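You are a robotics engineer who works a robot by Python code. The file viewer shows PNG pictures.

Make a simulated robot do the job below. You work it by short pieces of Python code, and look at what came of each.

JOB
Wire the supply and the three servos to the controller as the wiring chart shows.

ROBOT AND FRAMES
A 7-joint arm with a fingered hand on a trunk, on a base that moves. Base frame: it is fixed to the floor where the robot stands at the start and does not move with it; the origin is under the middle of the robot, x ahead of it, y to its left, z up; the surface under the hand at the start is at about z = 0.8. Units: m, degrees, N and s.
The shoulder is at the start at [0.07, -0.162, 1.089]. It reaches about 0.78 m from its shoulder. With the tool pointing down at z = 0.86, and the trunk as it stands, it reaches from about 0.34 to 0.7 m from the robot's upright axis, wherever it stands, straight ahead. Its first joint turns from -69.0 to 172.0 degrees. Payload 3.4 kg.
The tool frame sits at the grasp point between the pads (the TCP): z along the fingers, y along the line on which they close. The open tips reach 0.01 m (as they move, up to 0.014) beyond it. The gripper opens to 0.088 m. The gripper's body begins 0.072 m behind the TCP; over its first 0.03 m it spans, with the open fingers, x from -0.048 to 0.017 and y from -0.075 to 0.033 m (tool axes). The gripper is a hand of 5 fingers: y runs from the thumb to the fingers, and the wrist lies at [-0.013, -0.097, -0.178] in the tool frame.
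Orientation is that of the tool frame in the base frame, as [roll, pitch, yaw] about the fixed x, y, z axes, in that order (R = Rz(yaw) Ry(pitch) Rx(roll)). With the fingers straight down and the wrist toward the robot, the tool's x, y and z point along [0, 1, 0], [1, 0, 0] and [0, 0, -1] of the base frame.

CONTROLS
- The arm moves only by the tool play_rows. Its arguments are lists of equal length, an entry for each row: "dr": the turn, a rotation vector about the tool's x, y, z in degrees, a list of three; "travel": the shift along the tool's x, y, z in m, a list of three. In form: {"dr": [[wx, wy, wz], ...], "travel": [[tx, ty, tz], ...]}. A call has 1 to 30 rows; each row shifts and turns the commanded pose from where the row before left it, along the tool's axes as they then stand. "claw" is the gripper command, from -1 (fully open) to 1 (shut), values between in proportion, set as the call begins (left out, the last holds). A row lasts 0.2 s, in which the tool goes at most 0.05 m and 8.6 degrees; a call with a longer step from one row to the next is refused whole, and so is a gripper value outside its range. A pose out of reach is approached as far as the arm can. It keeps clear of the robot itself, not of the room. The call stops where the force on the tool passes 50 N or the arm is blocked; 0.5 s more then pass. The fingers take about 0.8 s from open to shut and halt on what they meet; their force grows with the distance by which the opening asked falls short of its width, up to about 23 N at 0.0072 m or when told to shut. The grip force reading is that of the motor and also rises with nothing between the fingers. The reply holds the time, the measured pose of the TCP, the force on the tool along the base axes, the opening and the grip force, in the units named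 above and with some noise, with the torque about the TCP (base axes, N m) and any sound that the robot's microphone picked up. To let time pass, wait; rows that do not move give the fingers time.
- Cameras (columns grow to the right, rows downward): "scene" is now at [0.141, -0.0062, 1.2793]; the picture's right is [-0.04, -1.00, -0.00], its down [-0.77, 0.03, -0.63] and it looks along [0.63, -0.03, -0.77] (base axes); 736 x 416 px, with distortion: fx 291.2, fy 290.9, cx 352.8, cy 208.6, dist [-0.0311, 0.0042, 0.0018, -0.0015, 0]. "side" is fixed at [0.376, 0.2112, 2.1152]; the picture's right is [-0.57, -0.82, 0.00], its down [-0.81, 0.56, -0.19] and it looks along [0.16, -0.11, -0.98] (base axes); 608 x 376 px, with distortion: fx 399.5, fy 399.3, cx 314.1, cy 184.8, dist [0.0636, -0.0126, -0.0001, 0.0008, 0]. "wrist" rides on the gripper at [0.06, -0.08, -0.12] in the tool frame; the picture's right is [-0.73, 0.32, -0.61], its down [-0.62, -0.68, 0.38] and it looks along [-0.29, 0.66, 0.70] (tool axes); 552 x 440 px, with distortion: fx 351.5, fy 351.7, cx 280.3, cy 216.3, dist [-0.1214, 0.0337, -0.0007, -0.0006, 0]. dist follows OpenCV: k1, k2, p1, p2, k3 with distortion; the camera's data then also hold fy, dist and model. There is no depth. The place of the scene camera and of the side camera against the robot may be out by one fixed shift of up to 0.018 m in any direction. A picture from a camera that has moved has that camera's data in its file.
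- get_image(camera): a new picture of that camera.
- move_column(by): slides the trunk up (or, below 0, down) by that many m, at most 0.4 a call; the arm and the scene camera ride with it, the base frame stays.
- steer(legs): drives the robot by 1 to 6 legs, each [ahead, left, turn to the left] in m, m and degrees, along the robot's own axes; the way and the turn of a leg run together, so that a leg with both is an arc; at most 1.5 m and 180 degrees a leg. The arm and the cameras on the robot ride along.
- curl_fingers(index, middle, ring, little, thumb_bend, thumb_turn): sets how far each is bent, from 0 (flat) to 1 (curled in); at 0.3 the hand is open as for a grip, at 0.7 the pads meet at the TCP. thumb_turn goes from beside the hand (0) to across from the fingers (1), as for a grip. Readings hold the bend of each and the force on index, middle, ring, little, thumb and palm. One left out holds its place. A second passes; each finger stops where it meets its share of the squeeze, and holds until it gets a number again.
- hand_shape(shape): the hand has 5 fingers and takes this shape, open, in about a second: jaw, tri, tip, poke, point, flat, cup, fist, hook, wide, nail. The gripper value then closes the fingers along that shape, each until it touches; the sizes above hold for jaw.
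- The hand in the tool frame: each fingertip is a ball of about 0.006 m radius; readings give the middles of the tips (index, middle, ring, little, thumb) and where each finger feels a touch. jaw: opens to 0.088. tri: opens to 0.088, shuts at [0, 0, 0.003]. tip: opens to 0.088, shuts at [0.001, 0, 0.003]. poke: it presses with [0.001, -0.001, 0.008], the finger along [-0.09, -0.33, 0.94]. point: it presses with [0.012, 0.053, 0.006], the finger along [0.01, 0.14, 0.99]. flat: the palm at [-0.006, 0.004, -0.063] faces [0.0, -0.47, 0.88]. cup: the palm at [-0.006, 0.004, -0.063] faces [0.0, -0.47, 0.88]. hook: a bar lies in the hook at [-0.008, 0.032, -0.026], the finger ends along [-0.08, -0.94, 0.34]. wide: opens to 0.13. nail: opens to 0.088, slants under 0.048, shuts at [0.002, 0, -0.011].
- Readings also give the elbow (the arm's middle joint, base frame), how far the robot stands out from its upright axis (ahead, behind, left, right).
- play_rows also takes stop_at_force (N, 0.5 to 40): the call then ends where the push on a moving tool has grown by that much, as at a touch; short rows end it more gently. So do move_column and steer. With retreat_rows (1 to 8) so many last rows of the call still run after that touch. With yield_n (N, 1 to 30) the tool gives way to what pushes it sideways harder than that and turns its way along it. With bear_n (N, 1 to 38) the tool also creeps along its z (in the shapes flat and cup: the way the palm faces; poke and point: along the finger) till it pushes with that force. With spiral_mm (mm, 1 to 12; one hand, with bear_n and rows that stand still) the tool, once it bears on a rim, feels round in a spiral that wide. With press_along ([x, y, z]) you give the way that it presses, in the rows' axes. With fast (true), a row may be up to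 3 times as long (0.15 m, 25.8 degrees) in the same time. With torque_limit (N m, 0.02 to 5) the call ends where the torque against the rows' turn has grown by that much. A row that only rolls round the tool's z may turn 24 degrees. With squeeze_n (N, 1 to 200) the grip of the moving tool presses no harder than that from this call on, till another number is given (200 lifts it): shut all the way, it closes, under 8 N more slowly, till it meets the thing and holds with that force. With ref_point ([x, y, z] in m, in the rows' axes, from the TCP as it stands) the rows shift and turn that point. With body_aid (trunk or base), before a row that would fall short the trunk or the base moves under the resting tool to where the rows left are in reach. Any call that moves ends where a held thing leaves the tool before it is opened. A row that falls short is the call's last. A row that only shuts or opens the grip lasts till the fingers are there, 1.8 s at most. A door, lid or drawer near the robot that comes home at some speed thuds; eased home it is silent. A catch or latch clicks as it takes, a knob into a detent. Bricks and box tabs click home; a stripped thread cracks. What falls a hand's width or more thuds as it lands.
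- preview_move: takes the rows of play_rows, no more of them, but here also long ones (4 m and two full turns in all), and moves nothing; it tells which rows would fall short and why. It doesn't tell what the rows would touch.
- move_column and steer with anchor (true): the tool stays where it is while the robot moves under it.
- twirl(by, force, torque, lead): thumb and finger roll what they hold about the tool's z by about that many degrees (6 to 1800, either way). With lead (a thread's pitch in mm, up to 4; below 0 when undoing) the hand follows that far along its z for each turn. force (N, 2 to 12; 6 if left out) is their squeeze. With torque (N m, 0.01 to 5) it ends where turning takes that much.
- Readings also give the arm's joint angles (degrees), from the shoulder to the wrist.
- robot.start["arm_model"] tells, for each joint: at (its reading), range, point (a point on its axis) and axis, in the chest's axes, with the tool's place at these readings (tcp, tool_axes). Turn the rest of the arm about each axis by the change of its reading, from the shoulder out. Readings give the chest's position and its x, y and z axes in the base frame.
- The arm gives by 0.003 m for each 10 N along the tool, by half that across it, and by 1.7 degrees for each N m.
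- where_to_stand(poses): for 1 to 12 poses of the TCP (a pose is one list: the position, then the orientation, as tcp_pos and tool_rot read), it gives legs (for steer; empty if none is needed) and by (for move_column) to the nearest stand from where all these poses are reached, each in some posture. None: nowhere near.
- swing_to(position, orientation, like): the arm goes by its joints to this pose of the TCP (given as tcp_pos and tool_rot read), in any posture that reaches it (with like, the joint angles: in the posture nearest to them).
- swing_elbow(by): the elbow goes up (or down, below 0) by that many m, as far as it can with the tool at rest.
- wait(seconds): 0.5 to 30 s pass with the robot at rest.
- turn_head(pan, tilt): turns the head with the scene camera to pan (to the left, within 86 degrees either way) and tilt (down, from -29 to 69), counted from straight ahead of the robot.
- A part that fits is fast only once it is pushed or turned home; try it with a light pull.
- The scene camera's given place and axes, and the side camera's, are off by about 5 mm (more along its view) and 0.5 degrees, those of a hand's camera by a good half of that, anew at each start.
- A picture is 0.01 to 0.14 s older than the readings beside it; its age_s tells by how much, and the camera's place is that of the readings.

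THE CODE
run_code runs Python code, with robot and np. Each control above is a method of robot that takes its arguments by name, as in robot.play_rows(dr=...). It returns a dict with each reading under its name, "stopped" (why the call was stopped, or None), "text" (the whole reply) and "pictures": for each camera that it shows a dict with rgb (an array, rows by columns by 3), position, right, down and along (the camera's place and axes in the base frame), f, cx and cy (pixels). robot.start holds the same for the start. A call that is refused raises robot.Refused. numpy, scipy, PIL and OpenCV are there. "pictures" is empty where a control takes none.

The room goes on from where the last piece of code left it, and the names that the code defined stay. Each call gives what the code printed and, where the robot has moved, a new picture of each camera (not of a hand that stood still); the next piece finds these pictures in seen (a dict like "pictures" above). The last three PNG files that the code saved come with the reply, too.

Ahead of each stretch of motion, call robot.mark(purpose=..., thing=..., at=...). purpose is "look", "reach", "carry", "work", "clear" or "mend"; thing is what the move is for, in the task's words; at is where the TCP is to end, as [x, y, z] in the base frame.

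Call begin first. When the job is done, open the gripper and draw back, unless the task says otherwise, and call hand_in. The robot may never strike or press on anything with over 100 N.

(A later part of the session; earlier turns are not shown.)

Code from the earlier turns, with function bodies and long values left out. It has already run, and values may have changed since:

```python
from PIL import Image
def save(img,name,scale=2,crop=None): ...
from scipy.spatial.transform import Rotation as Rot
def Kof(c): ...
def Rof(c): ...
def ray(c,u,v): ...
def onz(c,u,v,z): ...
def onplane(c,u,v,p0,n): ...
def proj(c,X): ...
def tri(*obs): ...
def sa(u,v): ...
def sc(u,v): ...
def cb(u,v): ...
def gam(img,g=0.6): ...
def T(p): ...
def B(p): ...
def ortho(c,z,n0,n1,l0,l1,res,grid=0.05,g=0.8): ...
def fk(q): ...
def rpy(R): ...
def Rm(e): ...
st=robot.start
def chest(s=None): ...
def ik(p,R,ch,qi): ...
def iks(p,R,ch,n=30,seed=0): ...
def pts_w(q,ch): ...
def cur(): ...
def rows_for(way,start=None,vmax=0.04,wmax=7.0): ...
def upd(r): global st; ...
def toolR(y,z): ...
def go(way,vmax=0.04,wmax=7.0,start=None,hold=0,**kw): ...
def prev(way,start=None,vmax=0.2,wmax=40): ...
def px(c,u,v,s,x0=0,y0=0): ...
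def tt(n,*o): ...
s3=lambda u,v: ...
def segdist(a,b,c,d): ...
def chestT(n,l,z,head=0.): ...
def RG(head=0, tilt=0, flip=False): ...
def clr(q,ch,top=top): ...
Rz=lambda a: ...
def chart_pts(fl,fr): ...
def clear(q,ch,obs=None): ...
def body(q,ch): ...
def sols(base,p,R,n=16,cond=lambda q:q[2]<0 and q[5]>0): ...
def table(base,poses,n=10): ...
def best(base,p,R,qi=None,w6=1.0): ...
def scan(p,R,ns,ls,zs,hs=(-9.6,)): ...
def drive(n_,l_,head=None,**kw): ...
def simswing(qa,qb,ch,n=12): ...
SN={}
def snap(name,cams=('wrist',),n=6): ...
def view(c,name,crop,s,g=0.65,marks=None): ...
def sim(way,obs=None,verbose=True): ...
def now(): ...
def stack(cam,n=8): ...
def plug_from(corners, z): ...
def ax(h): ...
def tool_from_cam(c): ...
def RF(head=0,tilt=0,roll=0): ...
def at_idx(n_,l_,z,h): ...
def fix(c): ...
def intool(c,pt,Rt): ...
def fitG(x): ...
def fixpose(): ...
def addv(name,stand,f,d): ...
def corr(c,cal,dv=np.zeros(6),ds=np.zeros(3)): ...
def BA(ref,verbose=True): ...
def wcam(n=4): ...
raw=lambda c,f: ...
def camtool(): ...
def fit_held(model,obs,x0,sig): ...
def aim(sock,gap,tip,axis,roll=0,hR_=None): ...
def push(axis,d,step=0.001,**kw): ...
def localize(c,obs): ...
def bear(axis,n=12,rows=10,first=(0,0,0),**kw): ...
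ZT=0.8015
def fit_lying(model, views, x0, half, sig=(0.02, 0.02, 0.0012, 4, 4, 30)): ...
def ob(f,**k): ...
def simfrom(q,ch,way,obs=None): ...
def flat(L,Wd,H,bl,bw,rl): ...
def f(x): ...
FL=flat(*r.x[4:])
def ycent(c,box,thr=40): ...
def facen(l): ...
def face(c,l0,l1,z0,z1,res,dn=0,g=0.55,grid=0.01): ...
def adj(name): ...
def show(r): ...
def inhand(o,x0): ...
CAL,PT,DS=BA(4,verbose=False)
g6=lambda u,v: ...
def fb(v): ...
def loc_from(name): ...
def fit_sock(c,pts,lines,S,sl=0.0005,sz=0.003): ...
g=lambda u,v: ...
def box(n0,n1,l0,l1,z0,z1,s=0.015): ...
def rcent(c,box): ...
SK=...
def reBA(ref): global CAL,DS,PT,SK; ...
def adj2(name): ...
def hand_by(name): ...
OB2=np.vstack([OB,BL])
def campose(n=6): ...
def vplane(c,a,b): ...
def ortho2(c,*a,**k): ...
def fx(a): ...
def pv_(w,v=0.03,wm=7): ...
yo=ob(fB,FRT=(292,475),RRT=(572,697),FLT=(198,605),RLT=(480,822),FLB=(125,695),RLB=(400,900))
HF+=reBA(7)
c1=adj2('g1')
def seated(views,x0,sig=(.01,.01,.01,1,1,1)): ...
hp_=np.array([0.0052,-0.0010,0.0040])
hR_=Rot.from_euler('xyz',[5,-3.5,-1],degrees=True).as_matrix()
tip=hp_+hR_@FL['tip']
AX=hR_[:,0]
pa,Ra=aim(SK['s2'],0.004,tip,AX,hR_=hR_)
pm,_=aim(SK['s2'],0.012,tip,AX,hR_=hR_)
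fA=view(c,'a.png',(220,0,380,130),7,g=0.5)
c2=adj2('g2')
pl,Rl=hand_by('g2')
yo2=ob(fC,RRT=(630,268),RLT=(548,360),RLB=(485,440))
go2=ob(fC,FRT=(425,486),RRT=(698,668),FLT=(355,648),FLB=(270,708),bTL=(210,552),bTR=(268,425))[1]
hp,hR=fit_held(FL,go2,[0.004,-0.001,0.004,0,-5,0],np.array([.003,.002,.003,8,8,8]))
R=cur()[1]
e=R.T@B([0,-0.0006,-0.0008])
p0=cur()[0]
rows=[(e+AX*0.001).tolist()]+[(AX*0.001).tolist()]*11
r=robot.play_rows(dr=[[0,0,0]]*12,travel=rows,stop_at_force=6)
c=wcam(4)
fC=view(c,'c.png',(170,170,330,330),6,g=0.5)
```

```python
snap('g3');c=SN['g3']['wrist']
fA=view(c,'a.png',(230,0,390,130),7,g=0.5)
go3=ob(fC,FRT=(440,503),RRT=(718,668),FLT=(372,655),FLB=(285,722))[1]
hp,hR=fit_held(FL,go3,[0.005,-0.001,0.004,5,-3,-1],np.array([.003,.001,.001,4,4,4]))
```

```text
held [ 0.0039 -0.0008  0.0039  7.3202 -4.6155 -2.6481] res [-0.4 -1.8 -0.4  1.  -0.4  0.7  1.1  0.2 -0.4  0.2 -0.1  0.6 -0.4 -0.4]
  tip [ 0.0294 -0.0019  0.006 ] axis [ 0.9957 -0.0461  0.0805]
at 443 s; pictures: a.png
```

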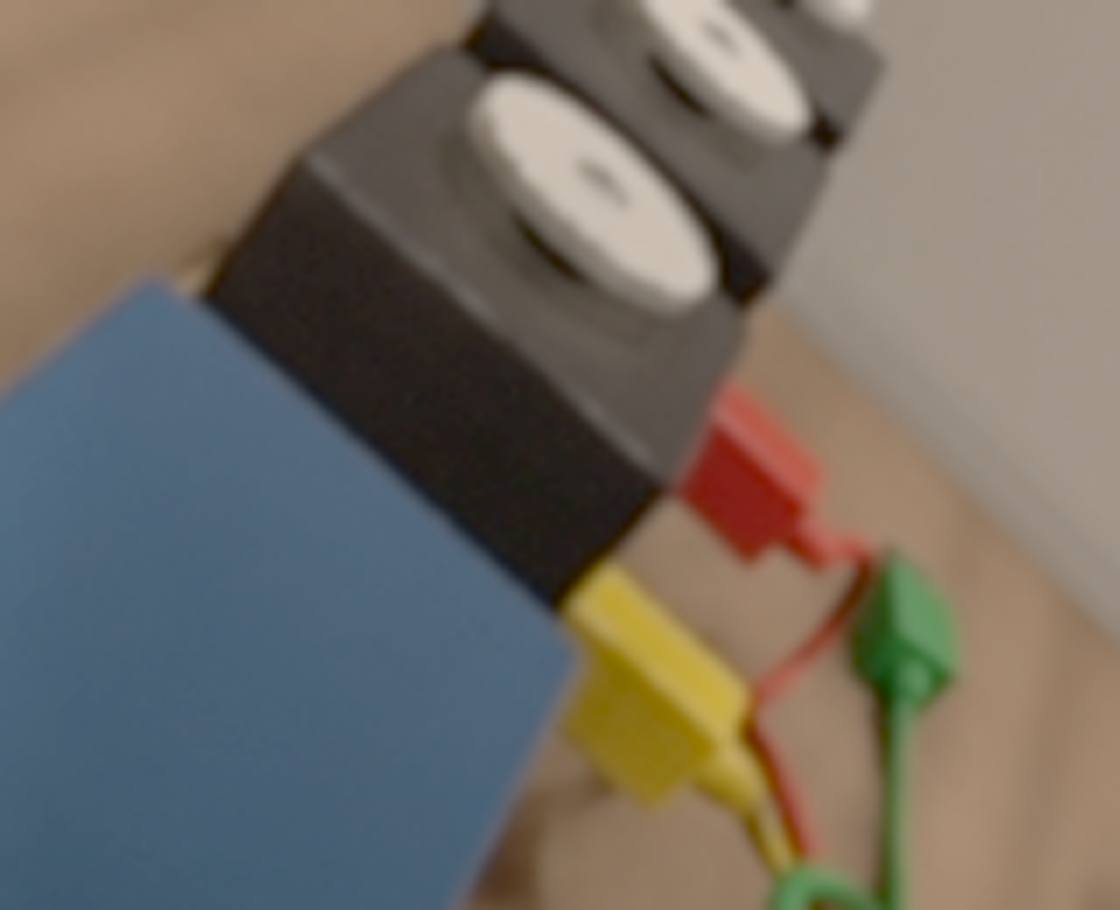

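```python
addv('g3',7,fA,dict(cBR=(152,273),cFR=(585,650),aBL=(303,153),aBR=(450,42),aFL=(672,492),aFR=(748,322),h1=(603,180),bFL=(772,278),bFR=(832,160),h2=(722,38),dFR=(885,58)))
pl,Rl=hand_by('g3')
print('tcp',T(pl),'tip',T(pl+Rl@(hp+hR@FL['tip'])),'sock',T(SK['s2']))
print(st['text'])
```

```text
g3 [ 0.12  0.04  0.59  0.11 -0.   -0.1 ]
tcp [ 0.5288 -0.08    0.8385] tip [ 0.5586 -0.0784  0.8341] sock [ 0.5553 -0.0796  0.8347]
clock: 443.4
tcp_pos: [0.5066, -0.1689, 0.8374]
tool_rot: [175.2, -3.4, -9.2]
wrist_force: [-4.4, 0.3, 1.3]
wrist_torque: [0.0, 0.0, -0.03]
width: 0.0111
finger_force: 14.0
shape: tri
bend: [0.66, 0.66, 1.0, 1.0, 0.64, 1.0]
finger forces: [6.9, 6.5, 0.0, 0.0, 13.2, 0.1]
fingertips: [[0.0066, 0.0098, 0.0027], [-0.0069, 0.0115, 0.001], [-0.0212, -0.0044, -0.0546], [-0.0308, -0.0047, -0.0596], [-0.0007, -0.013, 0.002]]
touch: [[0.0071, 0.0072, 0.0026], [-0.0071, 0.0082, 0.0013], -, -, [-0.0012, -0.0089, 0.0016]]
joint angles: [63.4, 38.7, -137.9, 91.7, -132.0, 74.8, 6.5]
elbow: [0.4781, -0.178, 1.2323]
joints allow a turn about the tool's z of: [360.0, -40.0]
trunk travel left (down, up): [-0.856, 0.084]
robot x, y, heading: [0.1927, 0.1662, -0.7]
stands out: [0.405, 0.261, 0.261, 0.419]
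chest position: [0.1923, 0.1632, 1.3695]
chest axes: [[0.9999, -0.0104, 0.0004], [0.0104, 0.9999, 0.0018], [-0.0004, -0.0017, 1.0]]
head pan, tilt: [-15.0, 66.0]
at 443 s; pictures: none, as the robot has not moved
```

```python
p0=cur()[0]
r=robot.play_rows(dr=[[0,0,0]]*5,travel=[(AX*0.001).tolist()]*5,stop_at_force=6);upd(r);print(T(cur()[0]-p0),r.get('touch'))
snap('g4');c=SN['g4']['wrist']
fA=view(c,'a.png',(230,0,390,130),7,g=0.5);fC=view(c,'c.png',(170,170,330,330),6,g=0.5)
```

```text
t 444.6 stop None | tcpT [ 0.5324 -0.0821  0.8384] rot [175.2, -3.5, -9.3] F [-8.1 -1.4  1.3] w 0.0111 ff [7.0, 9.2, 0.1, 0.0, 13.5, 0.0] q [63.6, 38.6, -137.7, 91.1, -131.5, 74.6, 5.7] elbT [ 0.499 -0.096  1.237]
[ 0.0046 -0.0004  0.001 ] [[0.006, 0.0067, 0.0025], [-0.0068, 0.0074, 0.0017], None, None, [-0.0014, -0.0087, 0.0019]]
at 445 s; pictures: scene, wrist, side, a.png, c.png
```

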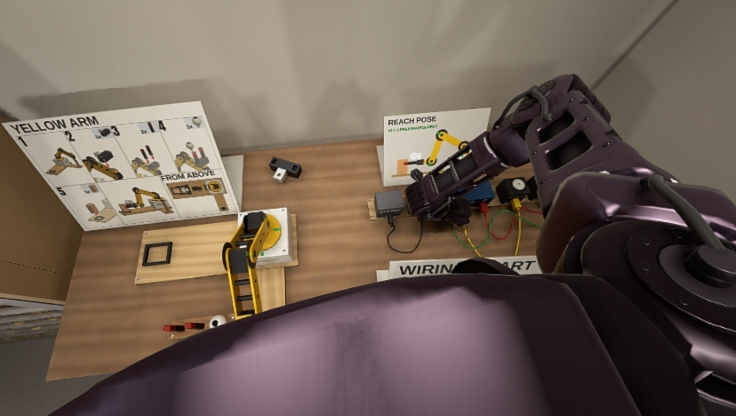

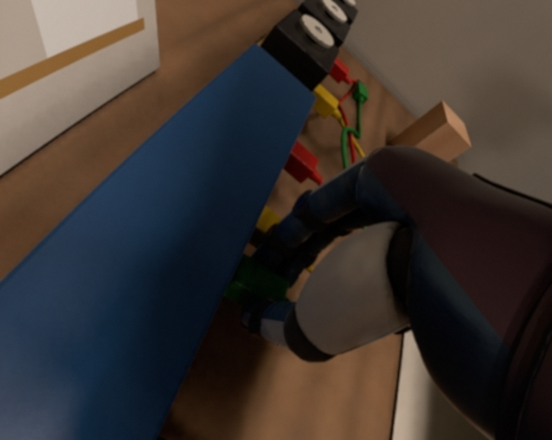

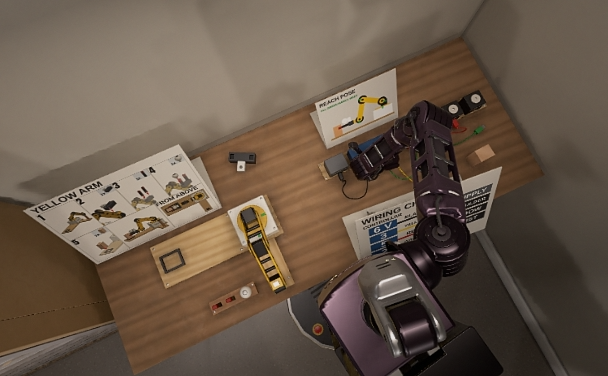

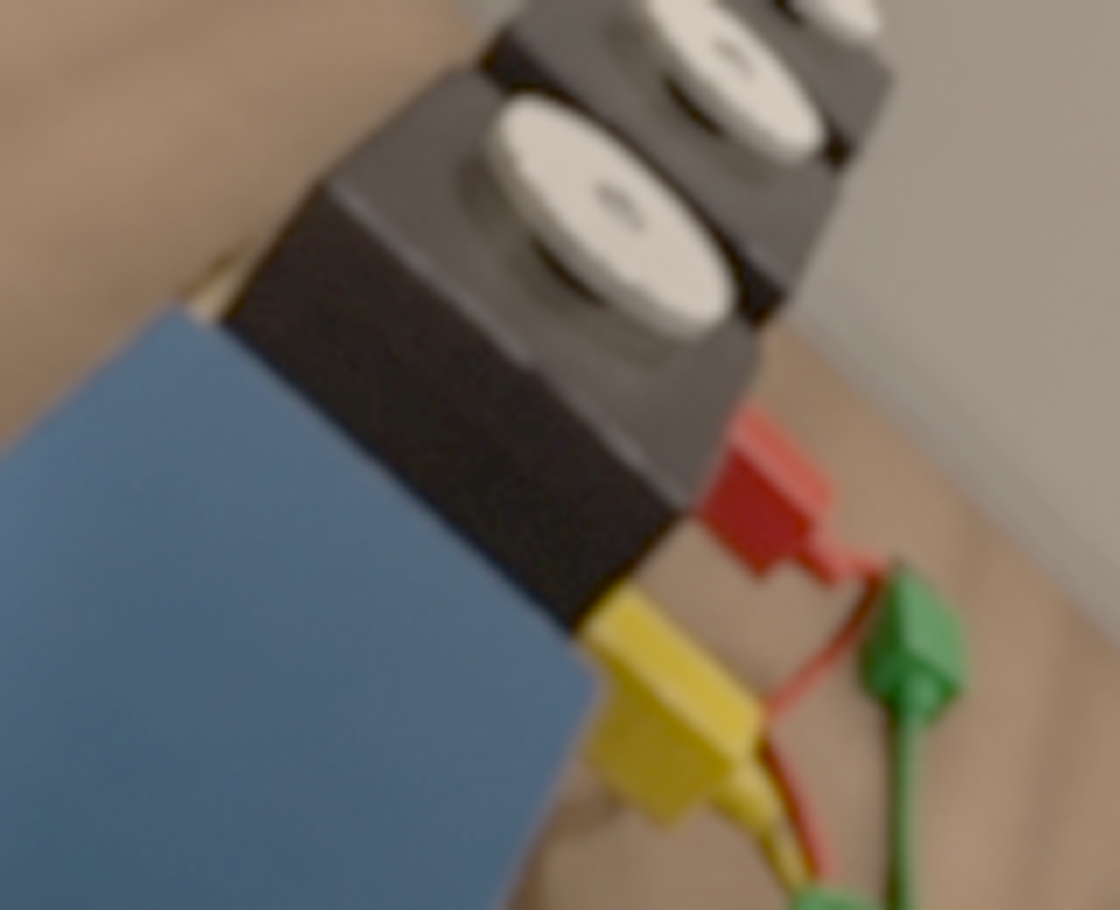

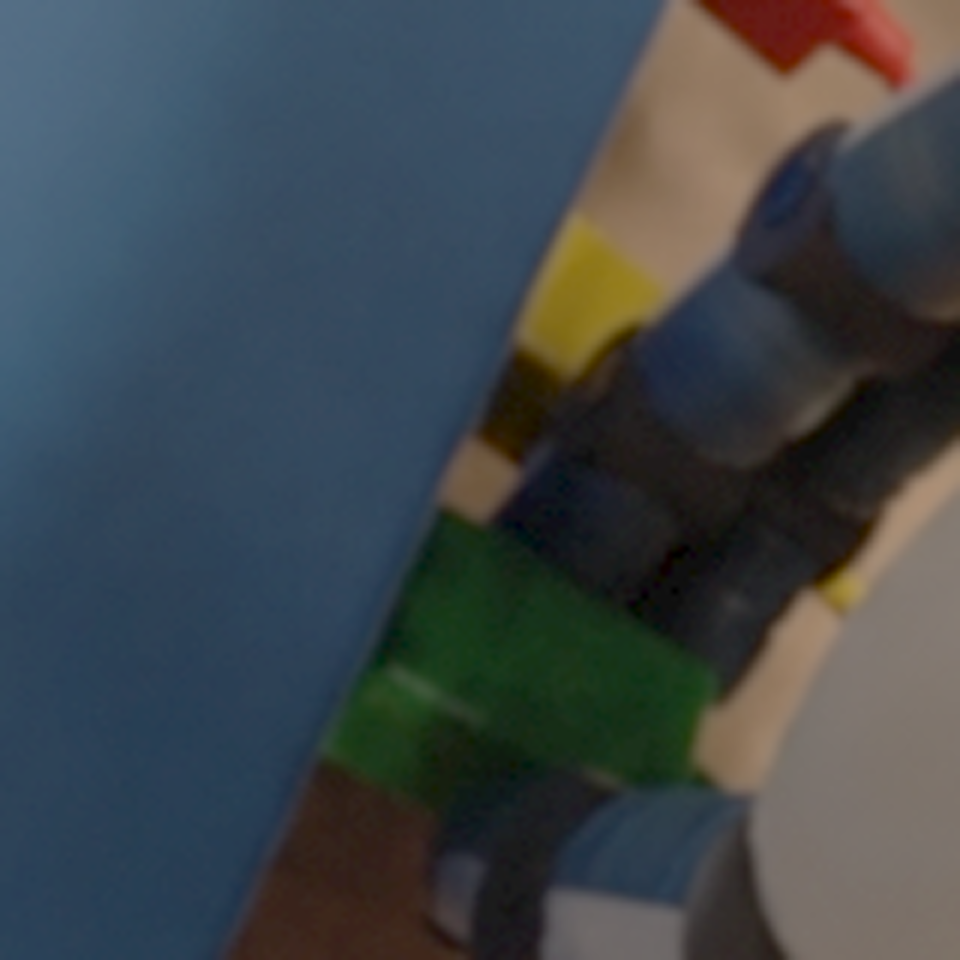

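```python
p0=cur()[0]
r=robot.play_rows(dr=[[0,0,0]]*11,travel=[[0,-0.0004,0]]*4+[[0,0,0]]*7,bear_n=22,press_along=AX.tolist(),squeeze_n=200);upd(r);print(T(cur()[0]-p0),r.get('touch'))
print(r['text'].split('head pan')[1])
c=wcam(4);fC=view(c,'c.png',(170,170,330,330),6,g=0.5)
```

```text
t 447.0 stop None | tcpT [ 0.5456 -0.0812  0.84  ] rot [174.9, -3.3, -9.6] F [-19.5  -1.2   4. ] w 0.0083 ff [19.0, 16.8, 0.0, 0.0, 22.1, 0.0] q [63.9, 37.7, -136.8, 87.7, -129.3, 73.8, 2.5] elbT [ 0.503 -0.089  1.237]
   >>> heard: snap
[0.0132 0.0008 0.0016] [[0.0053, 0.0073, 0.0029], [-0.0079, 0.0096, 0.0034], None, None, [-0.0074, -0.0083, 0.0011]]
, tilt: [-15.0, 66.0]
heard: snap
at 447 s; pictures: scene, wrist, side, c.png
```

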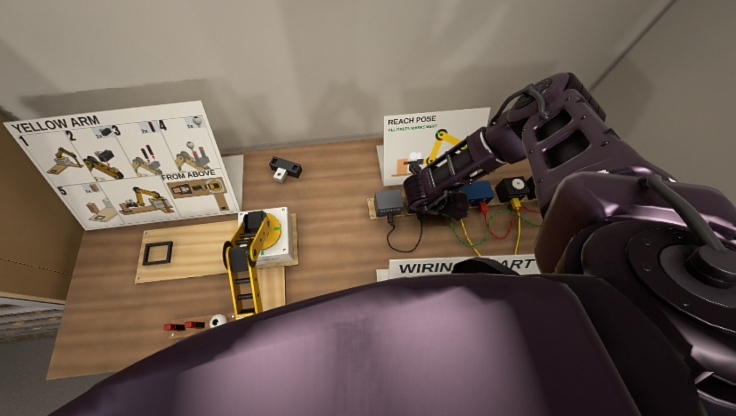

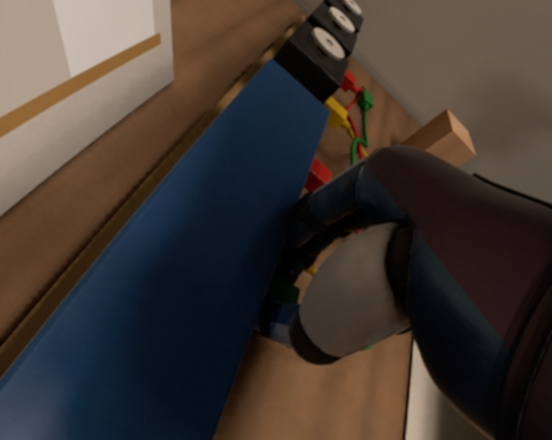

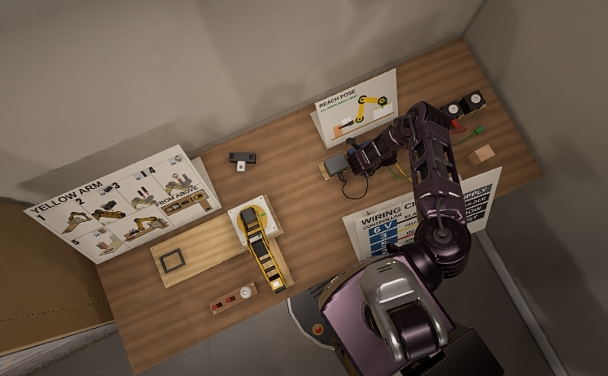

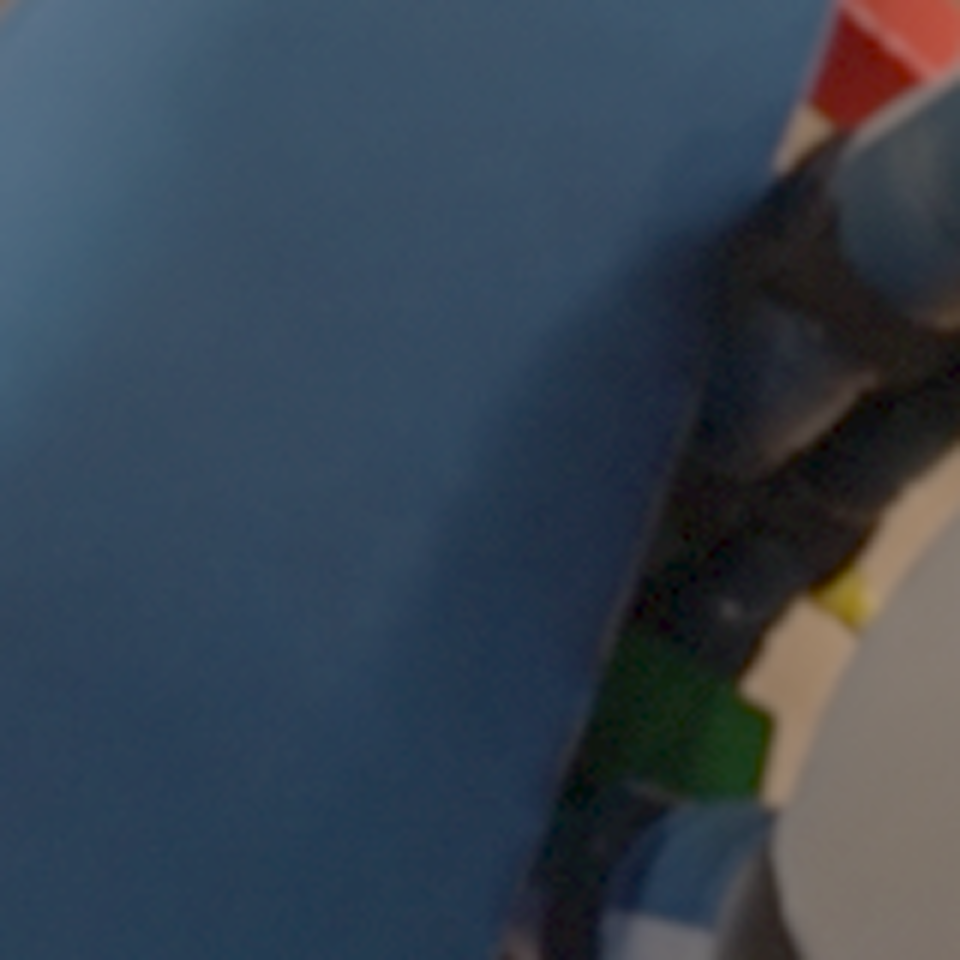

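```python
robot.mark(purpose='clear',thing='green lead',at=B([0.525,-0.082,0.90]).tolist())
p0=cur()[0]
r=robot.play_rows(dr=[[0,0,0]]*5,travel=[[0,0,0]]*5,bear_n=2,press_along=AX.tolist());upd(r);print(T(cur()[0]-p0))
if abs(r['wrist_force'][0])<6:
    r=robot.play_rows(dr=[[0,0,0]]*4,travel=[[0,0,0],[-0.001,-0.001,0],[-0.001,-0.001,0],[-0.001,0,0]],claw=0.47);upd(r);print(r['fingertips'],r.get('touch'))
```

```text
t 448.4 stop None | tcpT [ 0.543  -0.0801  0.8401] rot [175.0, -3.5, -9.4] F [-2.8 -3.1  2.4] w 0.0083 ff [12.8, 15.0, 0.0, 0.0, 20.8, 0.0] q [63.9, 38.1, -136.9, 89.2, -130.6, 74.4, 4.1] elbT [ 0.502 -0.093  1.237]
[-0.0026  0.0012  0.0001]
t 451.2 stop None | tcpT [ 0.5397 -0.0757  0.8387] rot [174.9, -3.7, -9.3] F [-0.7  2.7  5.2] w 0.0264 ff [1.4, 5.8, 0.0, 0.0, 0.1, 0.0] q [63.6, 37.7, -136.7, 89.6, -130.7, 75.0, 4.8] elbT [ 0.502 -0.091  1.236]
[[0.0079, 0.018, 0.0035], [-0.0069, 0.0201, 0.0029], [-0.0213, -0.0063, -0.0462], [-0.0294, -0.0066, -0.0525], [-0.0001, -0.0191, 0.0019]] [[0.0151, 0.028, -0.0147], [-0.0059, 0.0314, 0.0024], None, None, None]
at 451 s; pictures: scene, wrist, side
```

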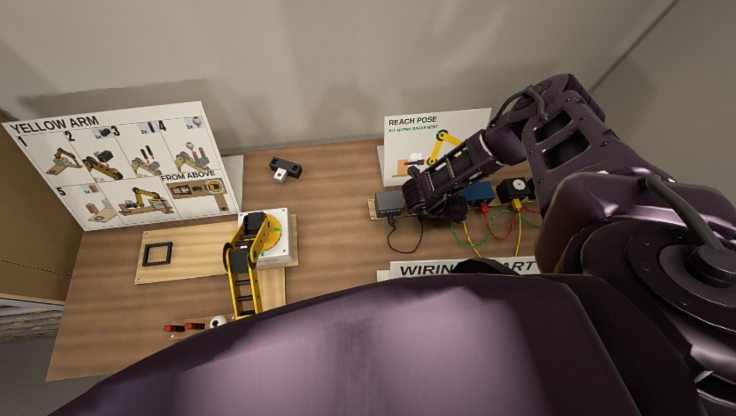

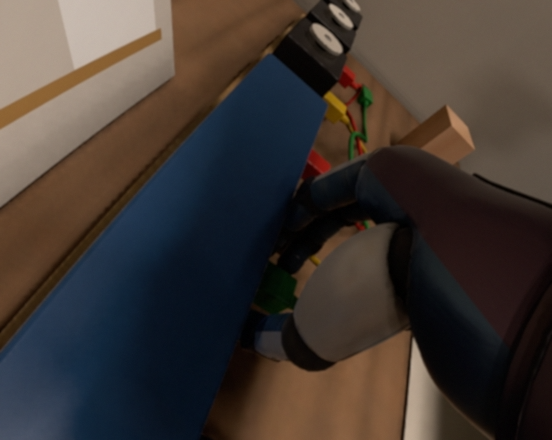

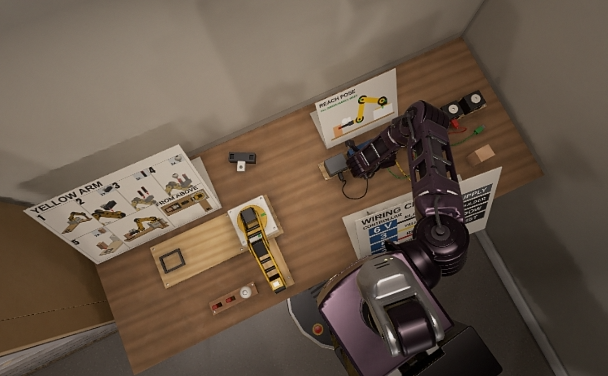

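```python
p,R=cur()
w=[(p+B([-0.002,0.0005,0.012]),R,0.004),(p+B([-0.006,0,0.035]),R,0.008),(B([0.525,-0.095,0.915]),RF(-3,5,5),0.015)]
sim(w,OB2);pv=pv_(w)
if pv['text'].startswith('every row'):
    r=go(w,stop_at_force=10);now()
    snap('g5');c=SN['g5']['wrist']
    Image.fromarray(gam(c['rgb'],0.6)).resize((1104,880),Image.BICUBIC).save('w.png')
    fd=view(stack('side',3),'b.png',(340,70,540,220),5)
```

```text
sim [ 0.538 -0.075  0.851] [  65.   39. -137.   93. -131.   77.    5.] [ 0.5  -0.1   1.24] ('fore2', 0.105, 'wall', 0.404)
  sim [ 0.534 -0.076  0.874] [  69.   42. -138.   99. -131.   79.    6.] [ 0.5  -0.11  1.26] ('fore2', 0.098, 'wall', 0.392)
  sim [ 0.525 -0.095  0.915] [  77.   57. -138.  112. -135.   74.    3.] [ 0.47 -0.17  1.31] ('fore2', 0.096, 'wall', 0.329)
  worst ('fore2', 0.096) wall 0.329
4 every row is in reach
t 455.2 stop None | tcpT [ 0.528  -0.098   0.9136] rot [-174.8, -4.7, -12.7] F [-0.6 -0.   0.1] w 0.0243 ff [0.2, 0.0, 0.0, 0.1, 0.0, 0.1] q [76.7, 56.9, -137.9, 111.3, -134.9, 73.7, 2.5] elbT [ 0.47  -0.17   1.307]
  now ('fore2', 0.1, 'wall', 0.328)
at 455 s; pictures: scene, wrist, side, w.png, b.png
```

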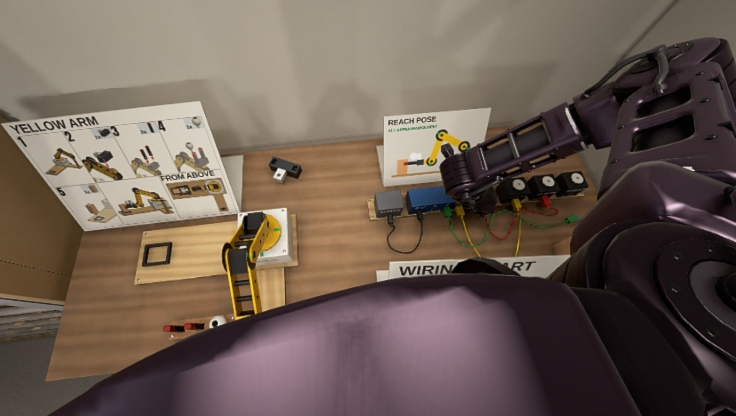

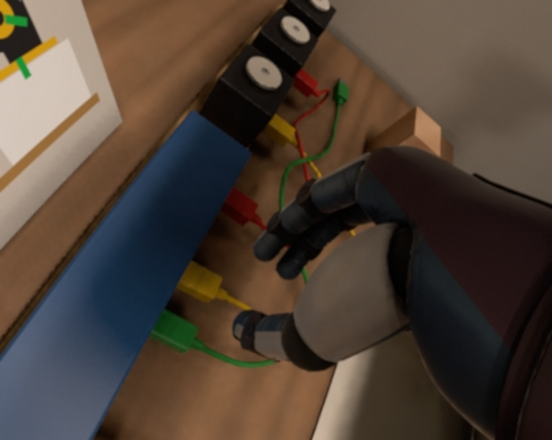

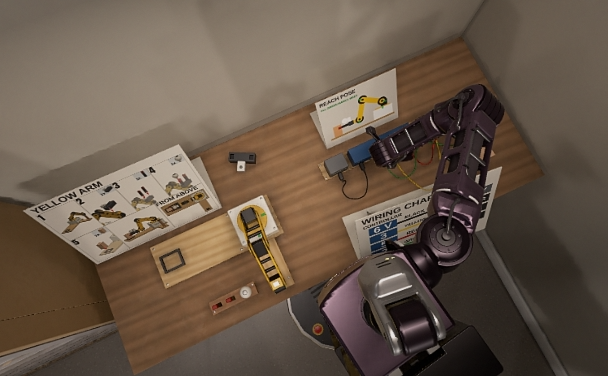

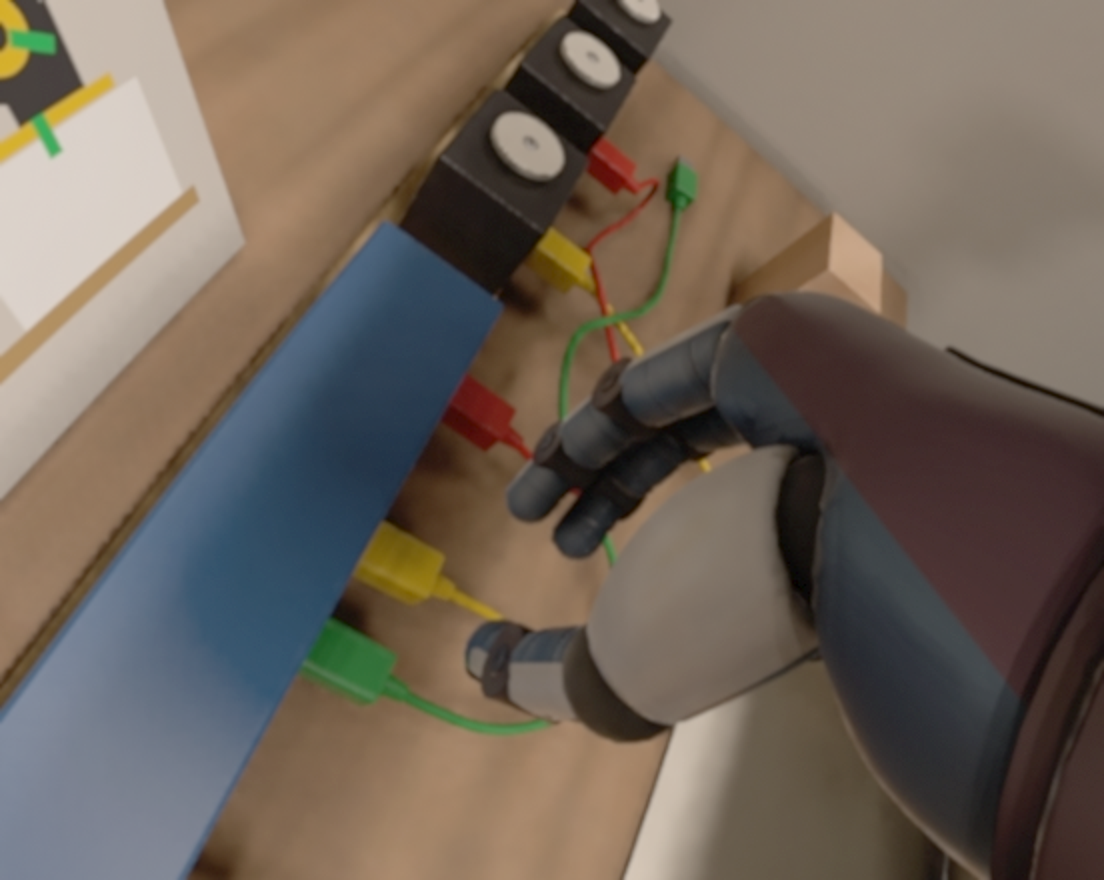

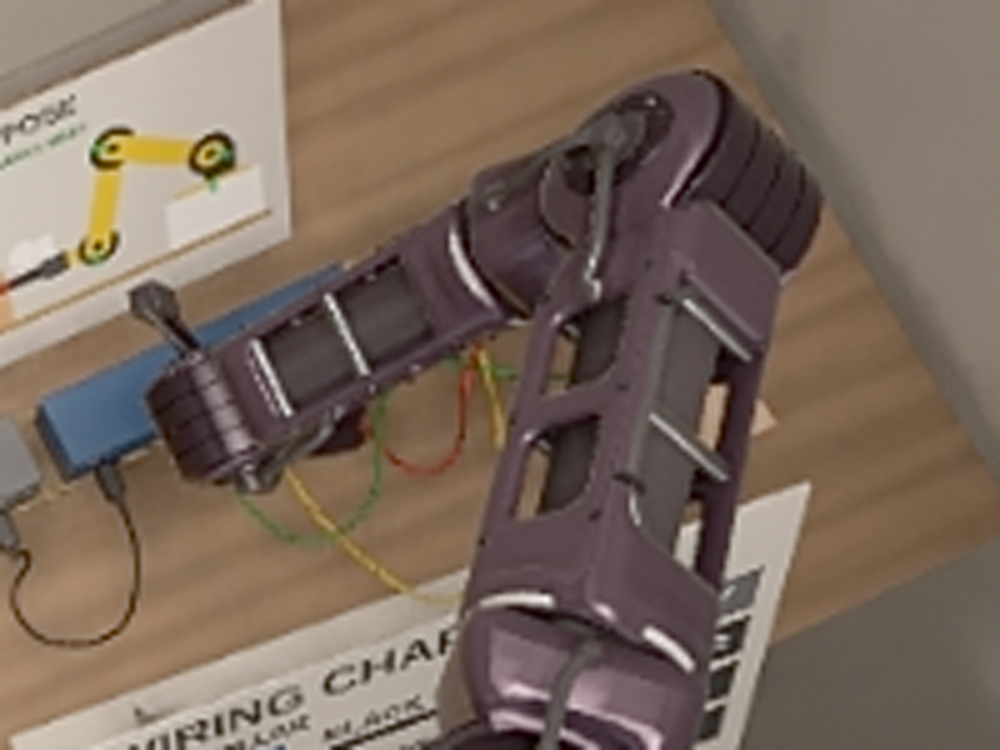

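```python
c=corr(SN['g5']['wrist'],CAL);f=view(c,'a.png',(310,60,370,130),12,g=0.55)
print(T(onz(*f((341-310+.5)*12,(93-60+.5)*12),ZT+0.0056)))
cs=stack('scene',4);fs=view(cs,'b.png',(420,170,600,270),6)
qh=np.array(st['joint angles'])
for bl in (0.02,0.0,-0.03):
    ch=chestT(0.16,bl,1.37,-0.7);print(bl)
    simfrom(qh,ch,[(B([0.51,-0.36,0.92]),RF(-40,5,8)),(B([0.497,-0.43,0.87]),RF(-78,5,3)),(B([0.497,-0.435,0.811]),RF(-78,5,3)),(B([0.50,-0.435,0.85]),RF(-40,5,2)),(B([0.51,-0.433,0.85]),RF(1,5,0)),(B([0.545,-0.433,0.839]),RF(1,5,0))],OB2)
```

```text
[ 0.494  -0.4258  0.8071]
0.02
   [ 0.51 -0.36  0.92] [  77.   69. -133.   99. -114.   66.    5.] [ 0.42 -0.39  1.32] ('fing', 0.055) wall 0.115 
   [ 0.497 -0.43   0.87 ] [  60.   60. -124.   60.  -78.   64.   -2.] [ 0.43 -0.36  1.27] ('fing', 0.025) wall 0.072 
   [ 0.497 -0.435  0.811] [  45.   47. -118.   33.  -69.   63.  -15.] [ 0.44 -0.31  1.2 ] ('fing', 0.016) wall 0.067 
   [ 0.5   -0.435  0.85 ] [  61.   60. -132.   72. -107.   54.   -6.] [ 0.43 -0.36  1.27] ('fing', 0.022) wall 0.082 
   [ 0.51  -0.433  0.85 ] [  63.   63. -140.   84. -146.   50.   -6.] [ 0.42 -0.37  1.28] ('hand', 0.044) wall 0.069 
   [ 0.545 -0.433  0.839] [  62.   58. -139.   75. -139.   46.  -12.] [ 0.44 -0.35  1.27] ('hand', 0.067) wall 0.069 
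0.0
   [ 0.51 -0.36  0.92] [  76.   67. -133.  101. -114.   68.    8.] [ 0.43 -0.4   1.32] ('fing', 0.055) wall 0.101 
   [ 0.497 -0.43   0.87 ] [  61.   60. -124.   65.  -80.   64.    3.] [ 0.44 -0.38  1.27] ('fing', 0.025) wall 0.072 
   [ 0.497 -0.435  0.811] [  47.   49. -119.   42.  -72.   62.   -8.] [ 0.44 -0.34  1.21] ('fing', 0.016) wall 0.067 
   [ 0.5   -0.435  0.85 ] [  62.   59. -132.   76. -108.   56.   -2.] [ 0.44 -0.38  1.27] ('fing', 0.022) wall 0.082 
   [ 0.51  -0.433  0.85 ] [  64.   62. -141.   87. -146.   53.   -4.] [ 0.43 -0.39  1.28] ('hand', 0.044) wall 0.069 
   [ 0.545 -0.433  0.839] [  63.   56. -139.   78. -139.   49.   -9.] [ 0.45 -0.37  1.27] ('hand', 0.067) wall 0.069 
-0.03
   [ 0.51 -0.36  0.92] [  76.   64. -131.  104. -114.   70.   13.] [ 0.44 -0.42  1.31] ('fing', 0.055) wall 0.081 
   [ 0.497 -0.43   0.87 ] [  62.   60. -124.   70.  -83.   65.   10.] [ 0.44 -0.41  1.27] ('fing', 0.025) wall 0.072 
   [ 0.497 -0.435  0.811] [  50.   49. -120.   50.  -76.   61.   -0.] [ 0.44 -0.37  1.22] ('fing', 0.016) wall 0.067 
   [ 0.5   -0.435  0.85 ] [  63.   58. -132.   80. -110.   59.    3.] [ 0.44 -0.4   1.27] ('fing', 0.022) wall 0.082 
   [ 0.51  -0.433  0.85 ] [  65.   59. -141.   91. -145.   57.   -1.] [ 0.44 -0.41  1.28] ('hand', 0.044) wall 0.069 
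   [ 0.545 -0.433  0.839] [  64.   54. -140.   82. -139.   53.   -6.] [ 0.45 -0.39  1.27] ('hand', 0.067) wall 0.069
at 455 s; pictures: a.png, b.png
```

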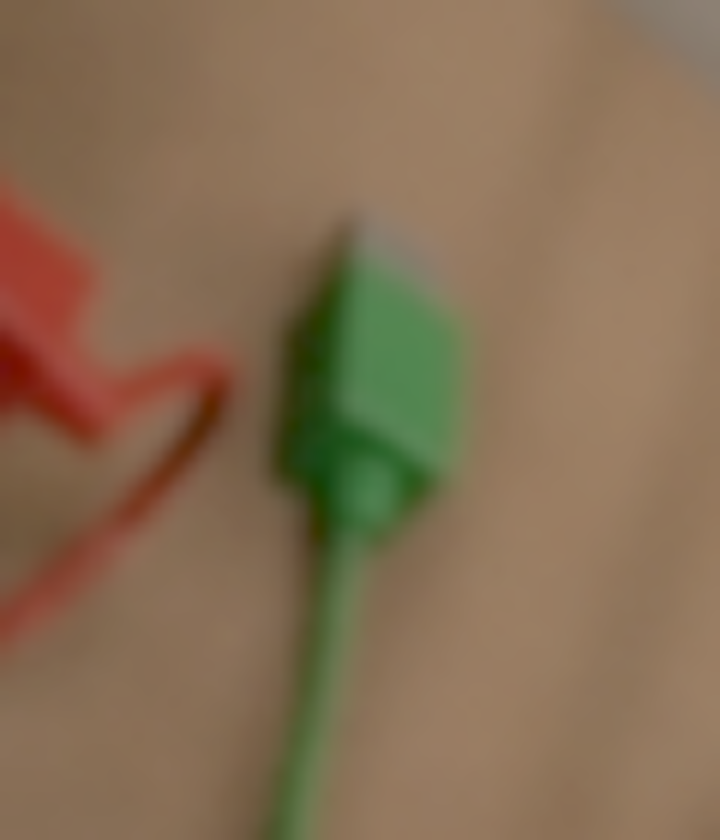

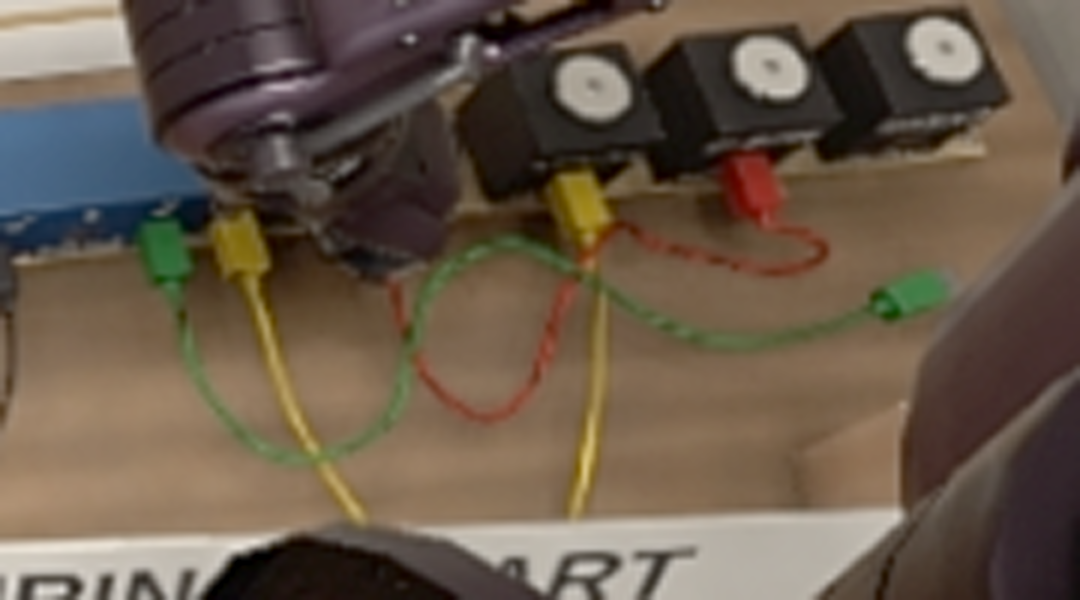

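```python
robot.mark(purpose='reach',thing='green lead',at=B([0.494,-0.425,0.812]).tolist())
r=drive(0.16,0.0);now()
w=[(B([0.51,-0.365,0.91]),RF(-40,5,7),0.025),(B([0.497,-0.42,0.868]),RF(-74,5,3),0.02)]
sim(w,OB2);pv=pv_(w)
if pv['text'].startswith('every row'):
    r=go(w,claw=0.3);now()
    snap('g6');c=SN['g6']['wrist']
    Image.fromarray(gam(c['rgb'],0.6)).resize((1104,880),Image.BICUBIC).save('w.png')
```

```text
t 457.4 stop None | tcpT [ 0.5261 -0.2954  0.9131] rot [-175.0, -4.7, -12.8] F [-0.3  0.6  0.3] w 0.0243 ff [0.0, 0.0, 0.0, 0.1, 0.1, 0.0] q [76.7, 56.9, -137.9, 111.2, -134.9, 73.7, 2.5] elbT [ 0.469 -0.366  1.307]
base [ 0.1601 -0.0011  0.    ] -1.0
  now ('fore2', 0.113, 'wall', 0.131)
  sim [ 0.51  -0.365  0.91 ] [  75.   66. -133.   99. -114.   67.    9.] [ 0.43 -0.4   1.31] ('fing', 0.048, 'wall', 0.101)
  sim [ 0.497 -0.42   0.868] [  62.   61. -126.   70.  -85.   64.    6.] [ 0.44 -0.38  1.27] ('fing', 0.019, 'wall', 0.088)
  worst ('fing', 0.019) wall 0.088
11 every row is in reach
t 460.1 stop None | tcpT [ 0.495  -0.42    0.8678] rot [-177.2, -5.0, -83.8] F [-0.4 -0.1  0.1] w 0.0314 ff [0.0, 0.0, 0.0, 0.0, 0.0, 0.1] q [60.6, 61.6, -122.0, 71.1, -86.9, 65.2, 7.1] elbT [ 0.433 -0.385  1.272]
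  now ('fore', 0.17, 'wall', 0.09)
at 460 s; pictures: scene, wrist, side, w.png
```

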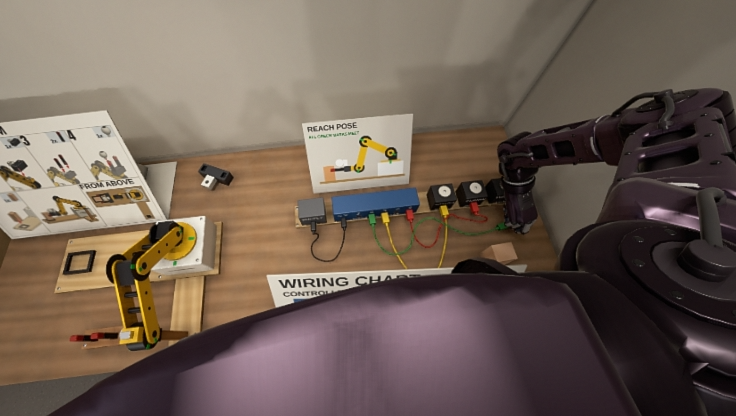

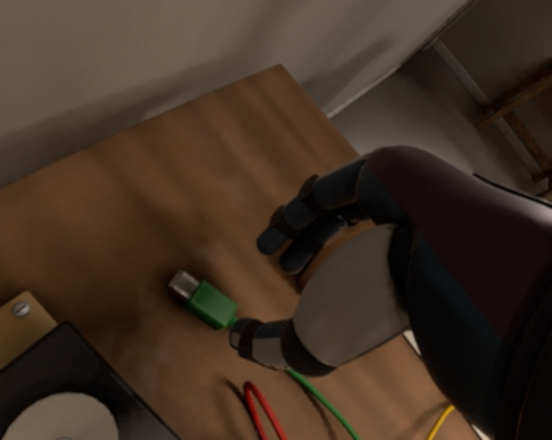

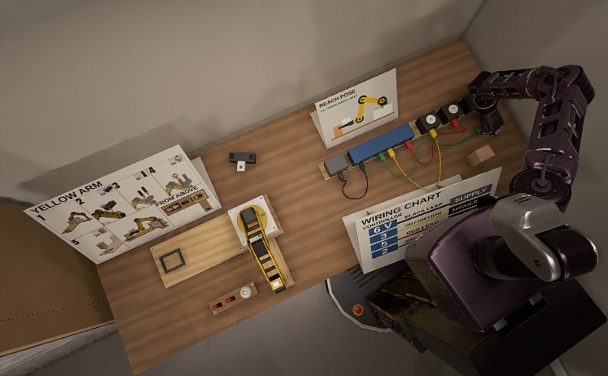

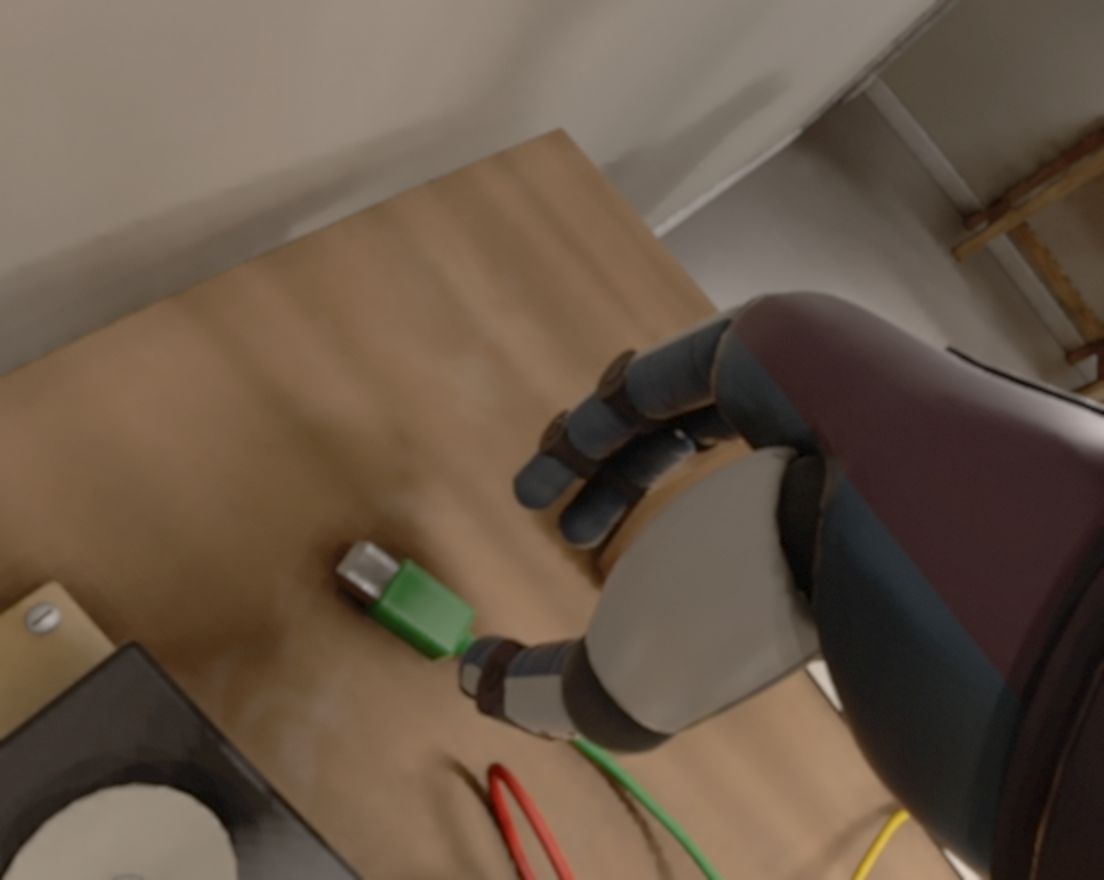

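```python
cc=corr(SN['g6']['wrist'],CAL);f2=view(cc,'z.png',(155,255,255,345),9,g=0.55)
```

```text
at 460 s; pictures: z.png
```

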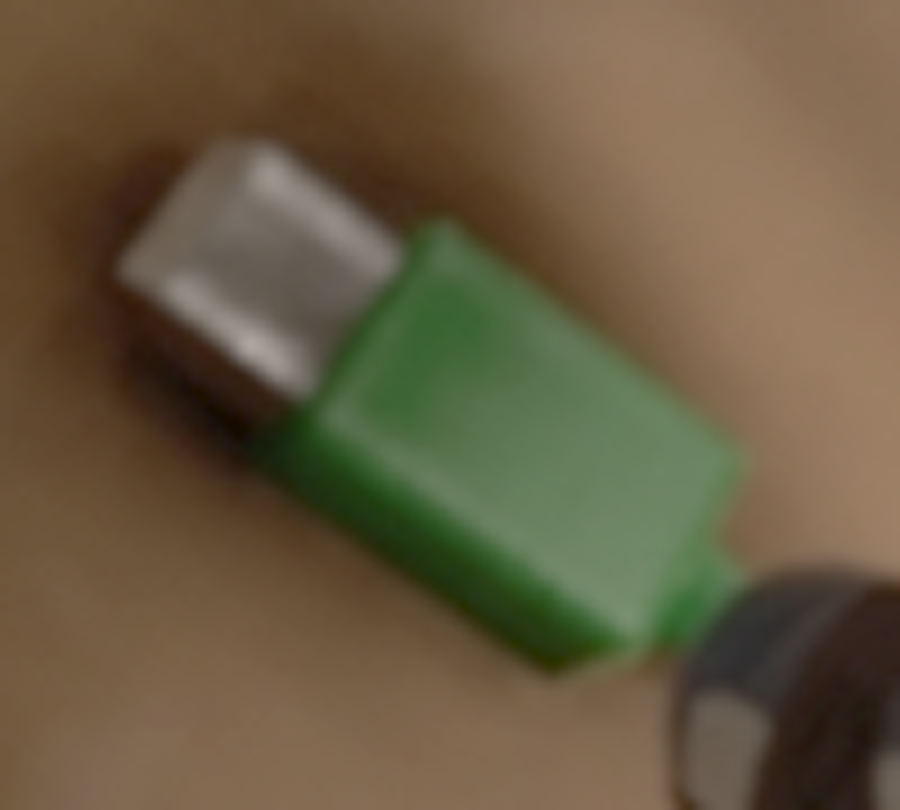

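```python
o=ob(f2,FRT=(442,212),RRT=(748,458),FLT=(312,412),RLT=(635,652),FLB=(250,455),RLB=(550,678),bTL=(148,282),bTR=(262,140))
x=fit_lying(FL,[o],(0.494,-0.428,-75),0.0056)
d,pt,Rt=inhand(o,(0.494,-0.428,-75))
Rg_=RF(x[5],5,1);pg=B(x[:3])-Rg_@np.array([0.004,-0.001,0.0048]);print(T(pg))
w=[(pg+[0,0,0.022],Rg_,0.012),(pg+[0,0,0.003],Rg_,0.006)]
sim(w,OB2);pv_(w)
```

```text
lying [  0.4939  -0.4243   0.8069   0.7973   1.5519 -77.2512] res [-0.6  0.1  0.2 -0.5 -1.  -0.1  0.1  0.5 -1.1 -0.7  1.1  0.6  1.   0.5  0.5 -0.5]
lying [  0.4939  -0.4243   0.8069   0.7973   1.5519 -77.2512] res [-0.6  0.1  0.2 -0.5 -1.  -0.1  0.1  0.5 -1.1 -0.7  1.1  0.6  1.   0.5  0.5 -0.5]
tcp by cam [ 0.496  -0.4192  0.8677] plug in tool [-0.0009  0.0063  0.0607] [0.9948 0.0581 0.0837]
[ 0.4918 -0.4203  0.8113]
  sim [ 0.492 -0.42   0.833] [  53.   54. -119.   57.  -80.   64.    2.] [ 0.44 -0.36  1.24] ('fing', 0.008, 'wall', 0.084)
  sim [ 0.492 -0.42   0.814] [  49.   50. -118.   49.  -77.   64.   -2.] [ 0.44 -0.35  1.22] ('fing', 0.004, 'wall', 0.084)
  worst ('fing', 0.004) wall 0.084
3 every row is in reach
at 460 s; pictures: scene, wrist, side
```

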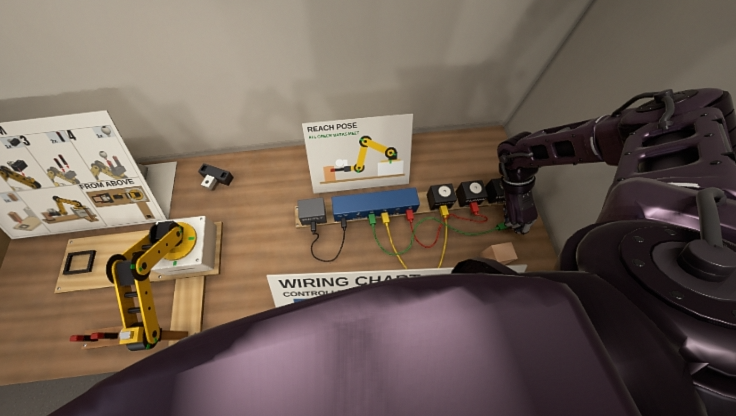

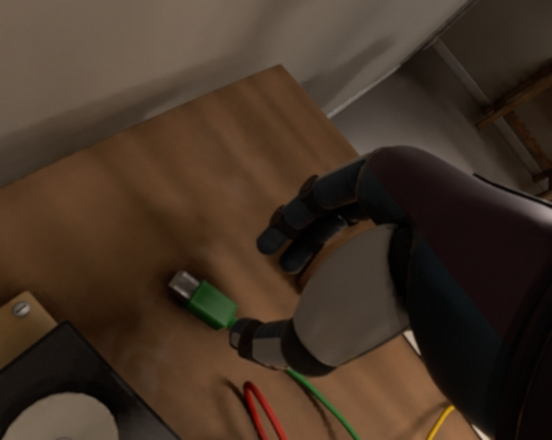

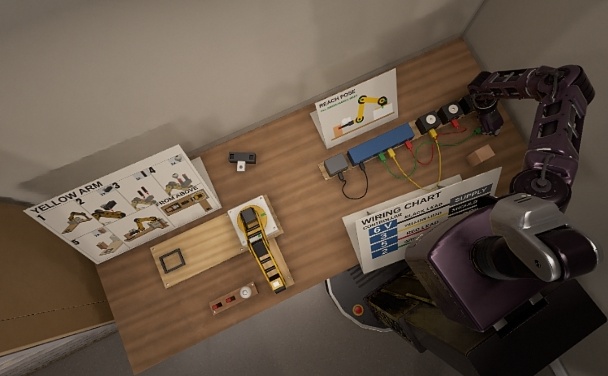

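```python
r=go(w,start=(pt,Rt),stop_at_force=4);now()
c=wcam(5);f2=view(c,'z.png',(170,200,320,350),6,g=0.55)
fd=view(stack('side',3),'b.png',(430,70,550,190),6)
```

```text
t 462.8 stop None | tcpT [ 0.4914 -0.4193  0.8148] rot [-178.9, -5.1, -86.7] F [ 1.   0.9 -0.2] w 0.0314 ff [0.1, 0.1, 0.1, 0.1, 0.0, 0.0] q [49.8, 51.1, -118.7, 51.5, -78.2, 63.1, -0.3] elbT [ 0.445 -0.346  1.221]
  now ('up', 0.134, 'wall', 0.087)
at 463 s; pictures: scene, wrist, side, z.png, b.png
```

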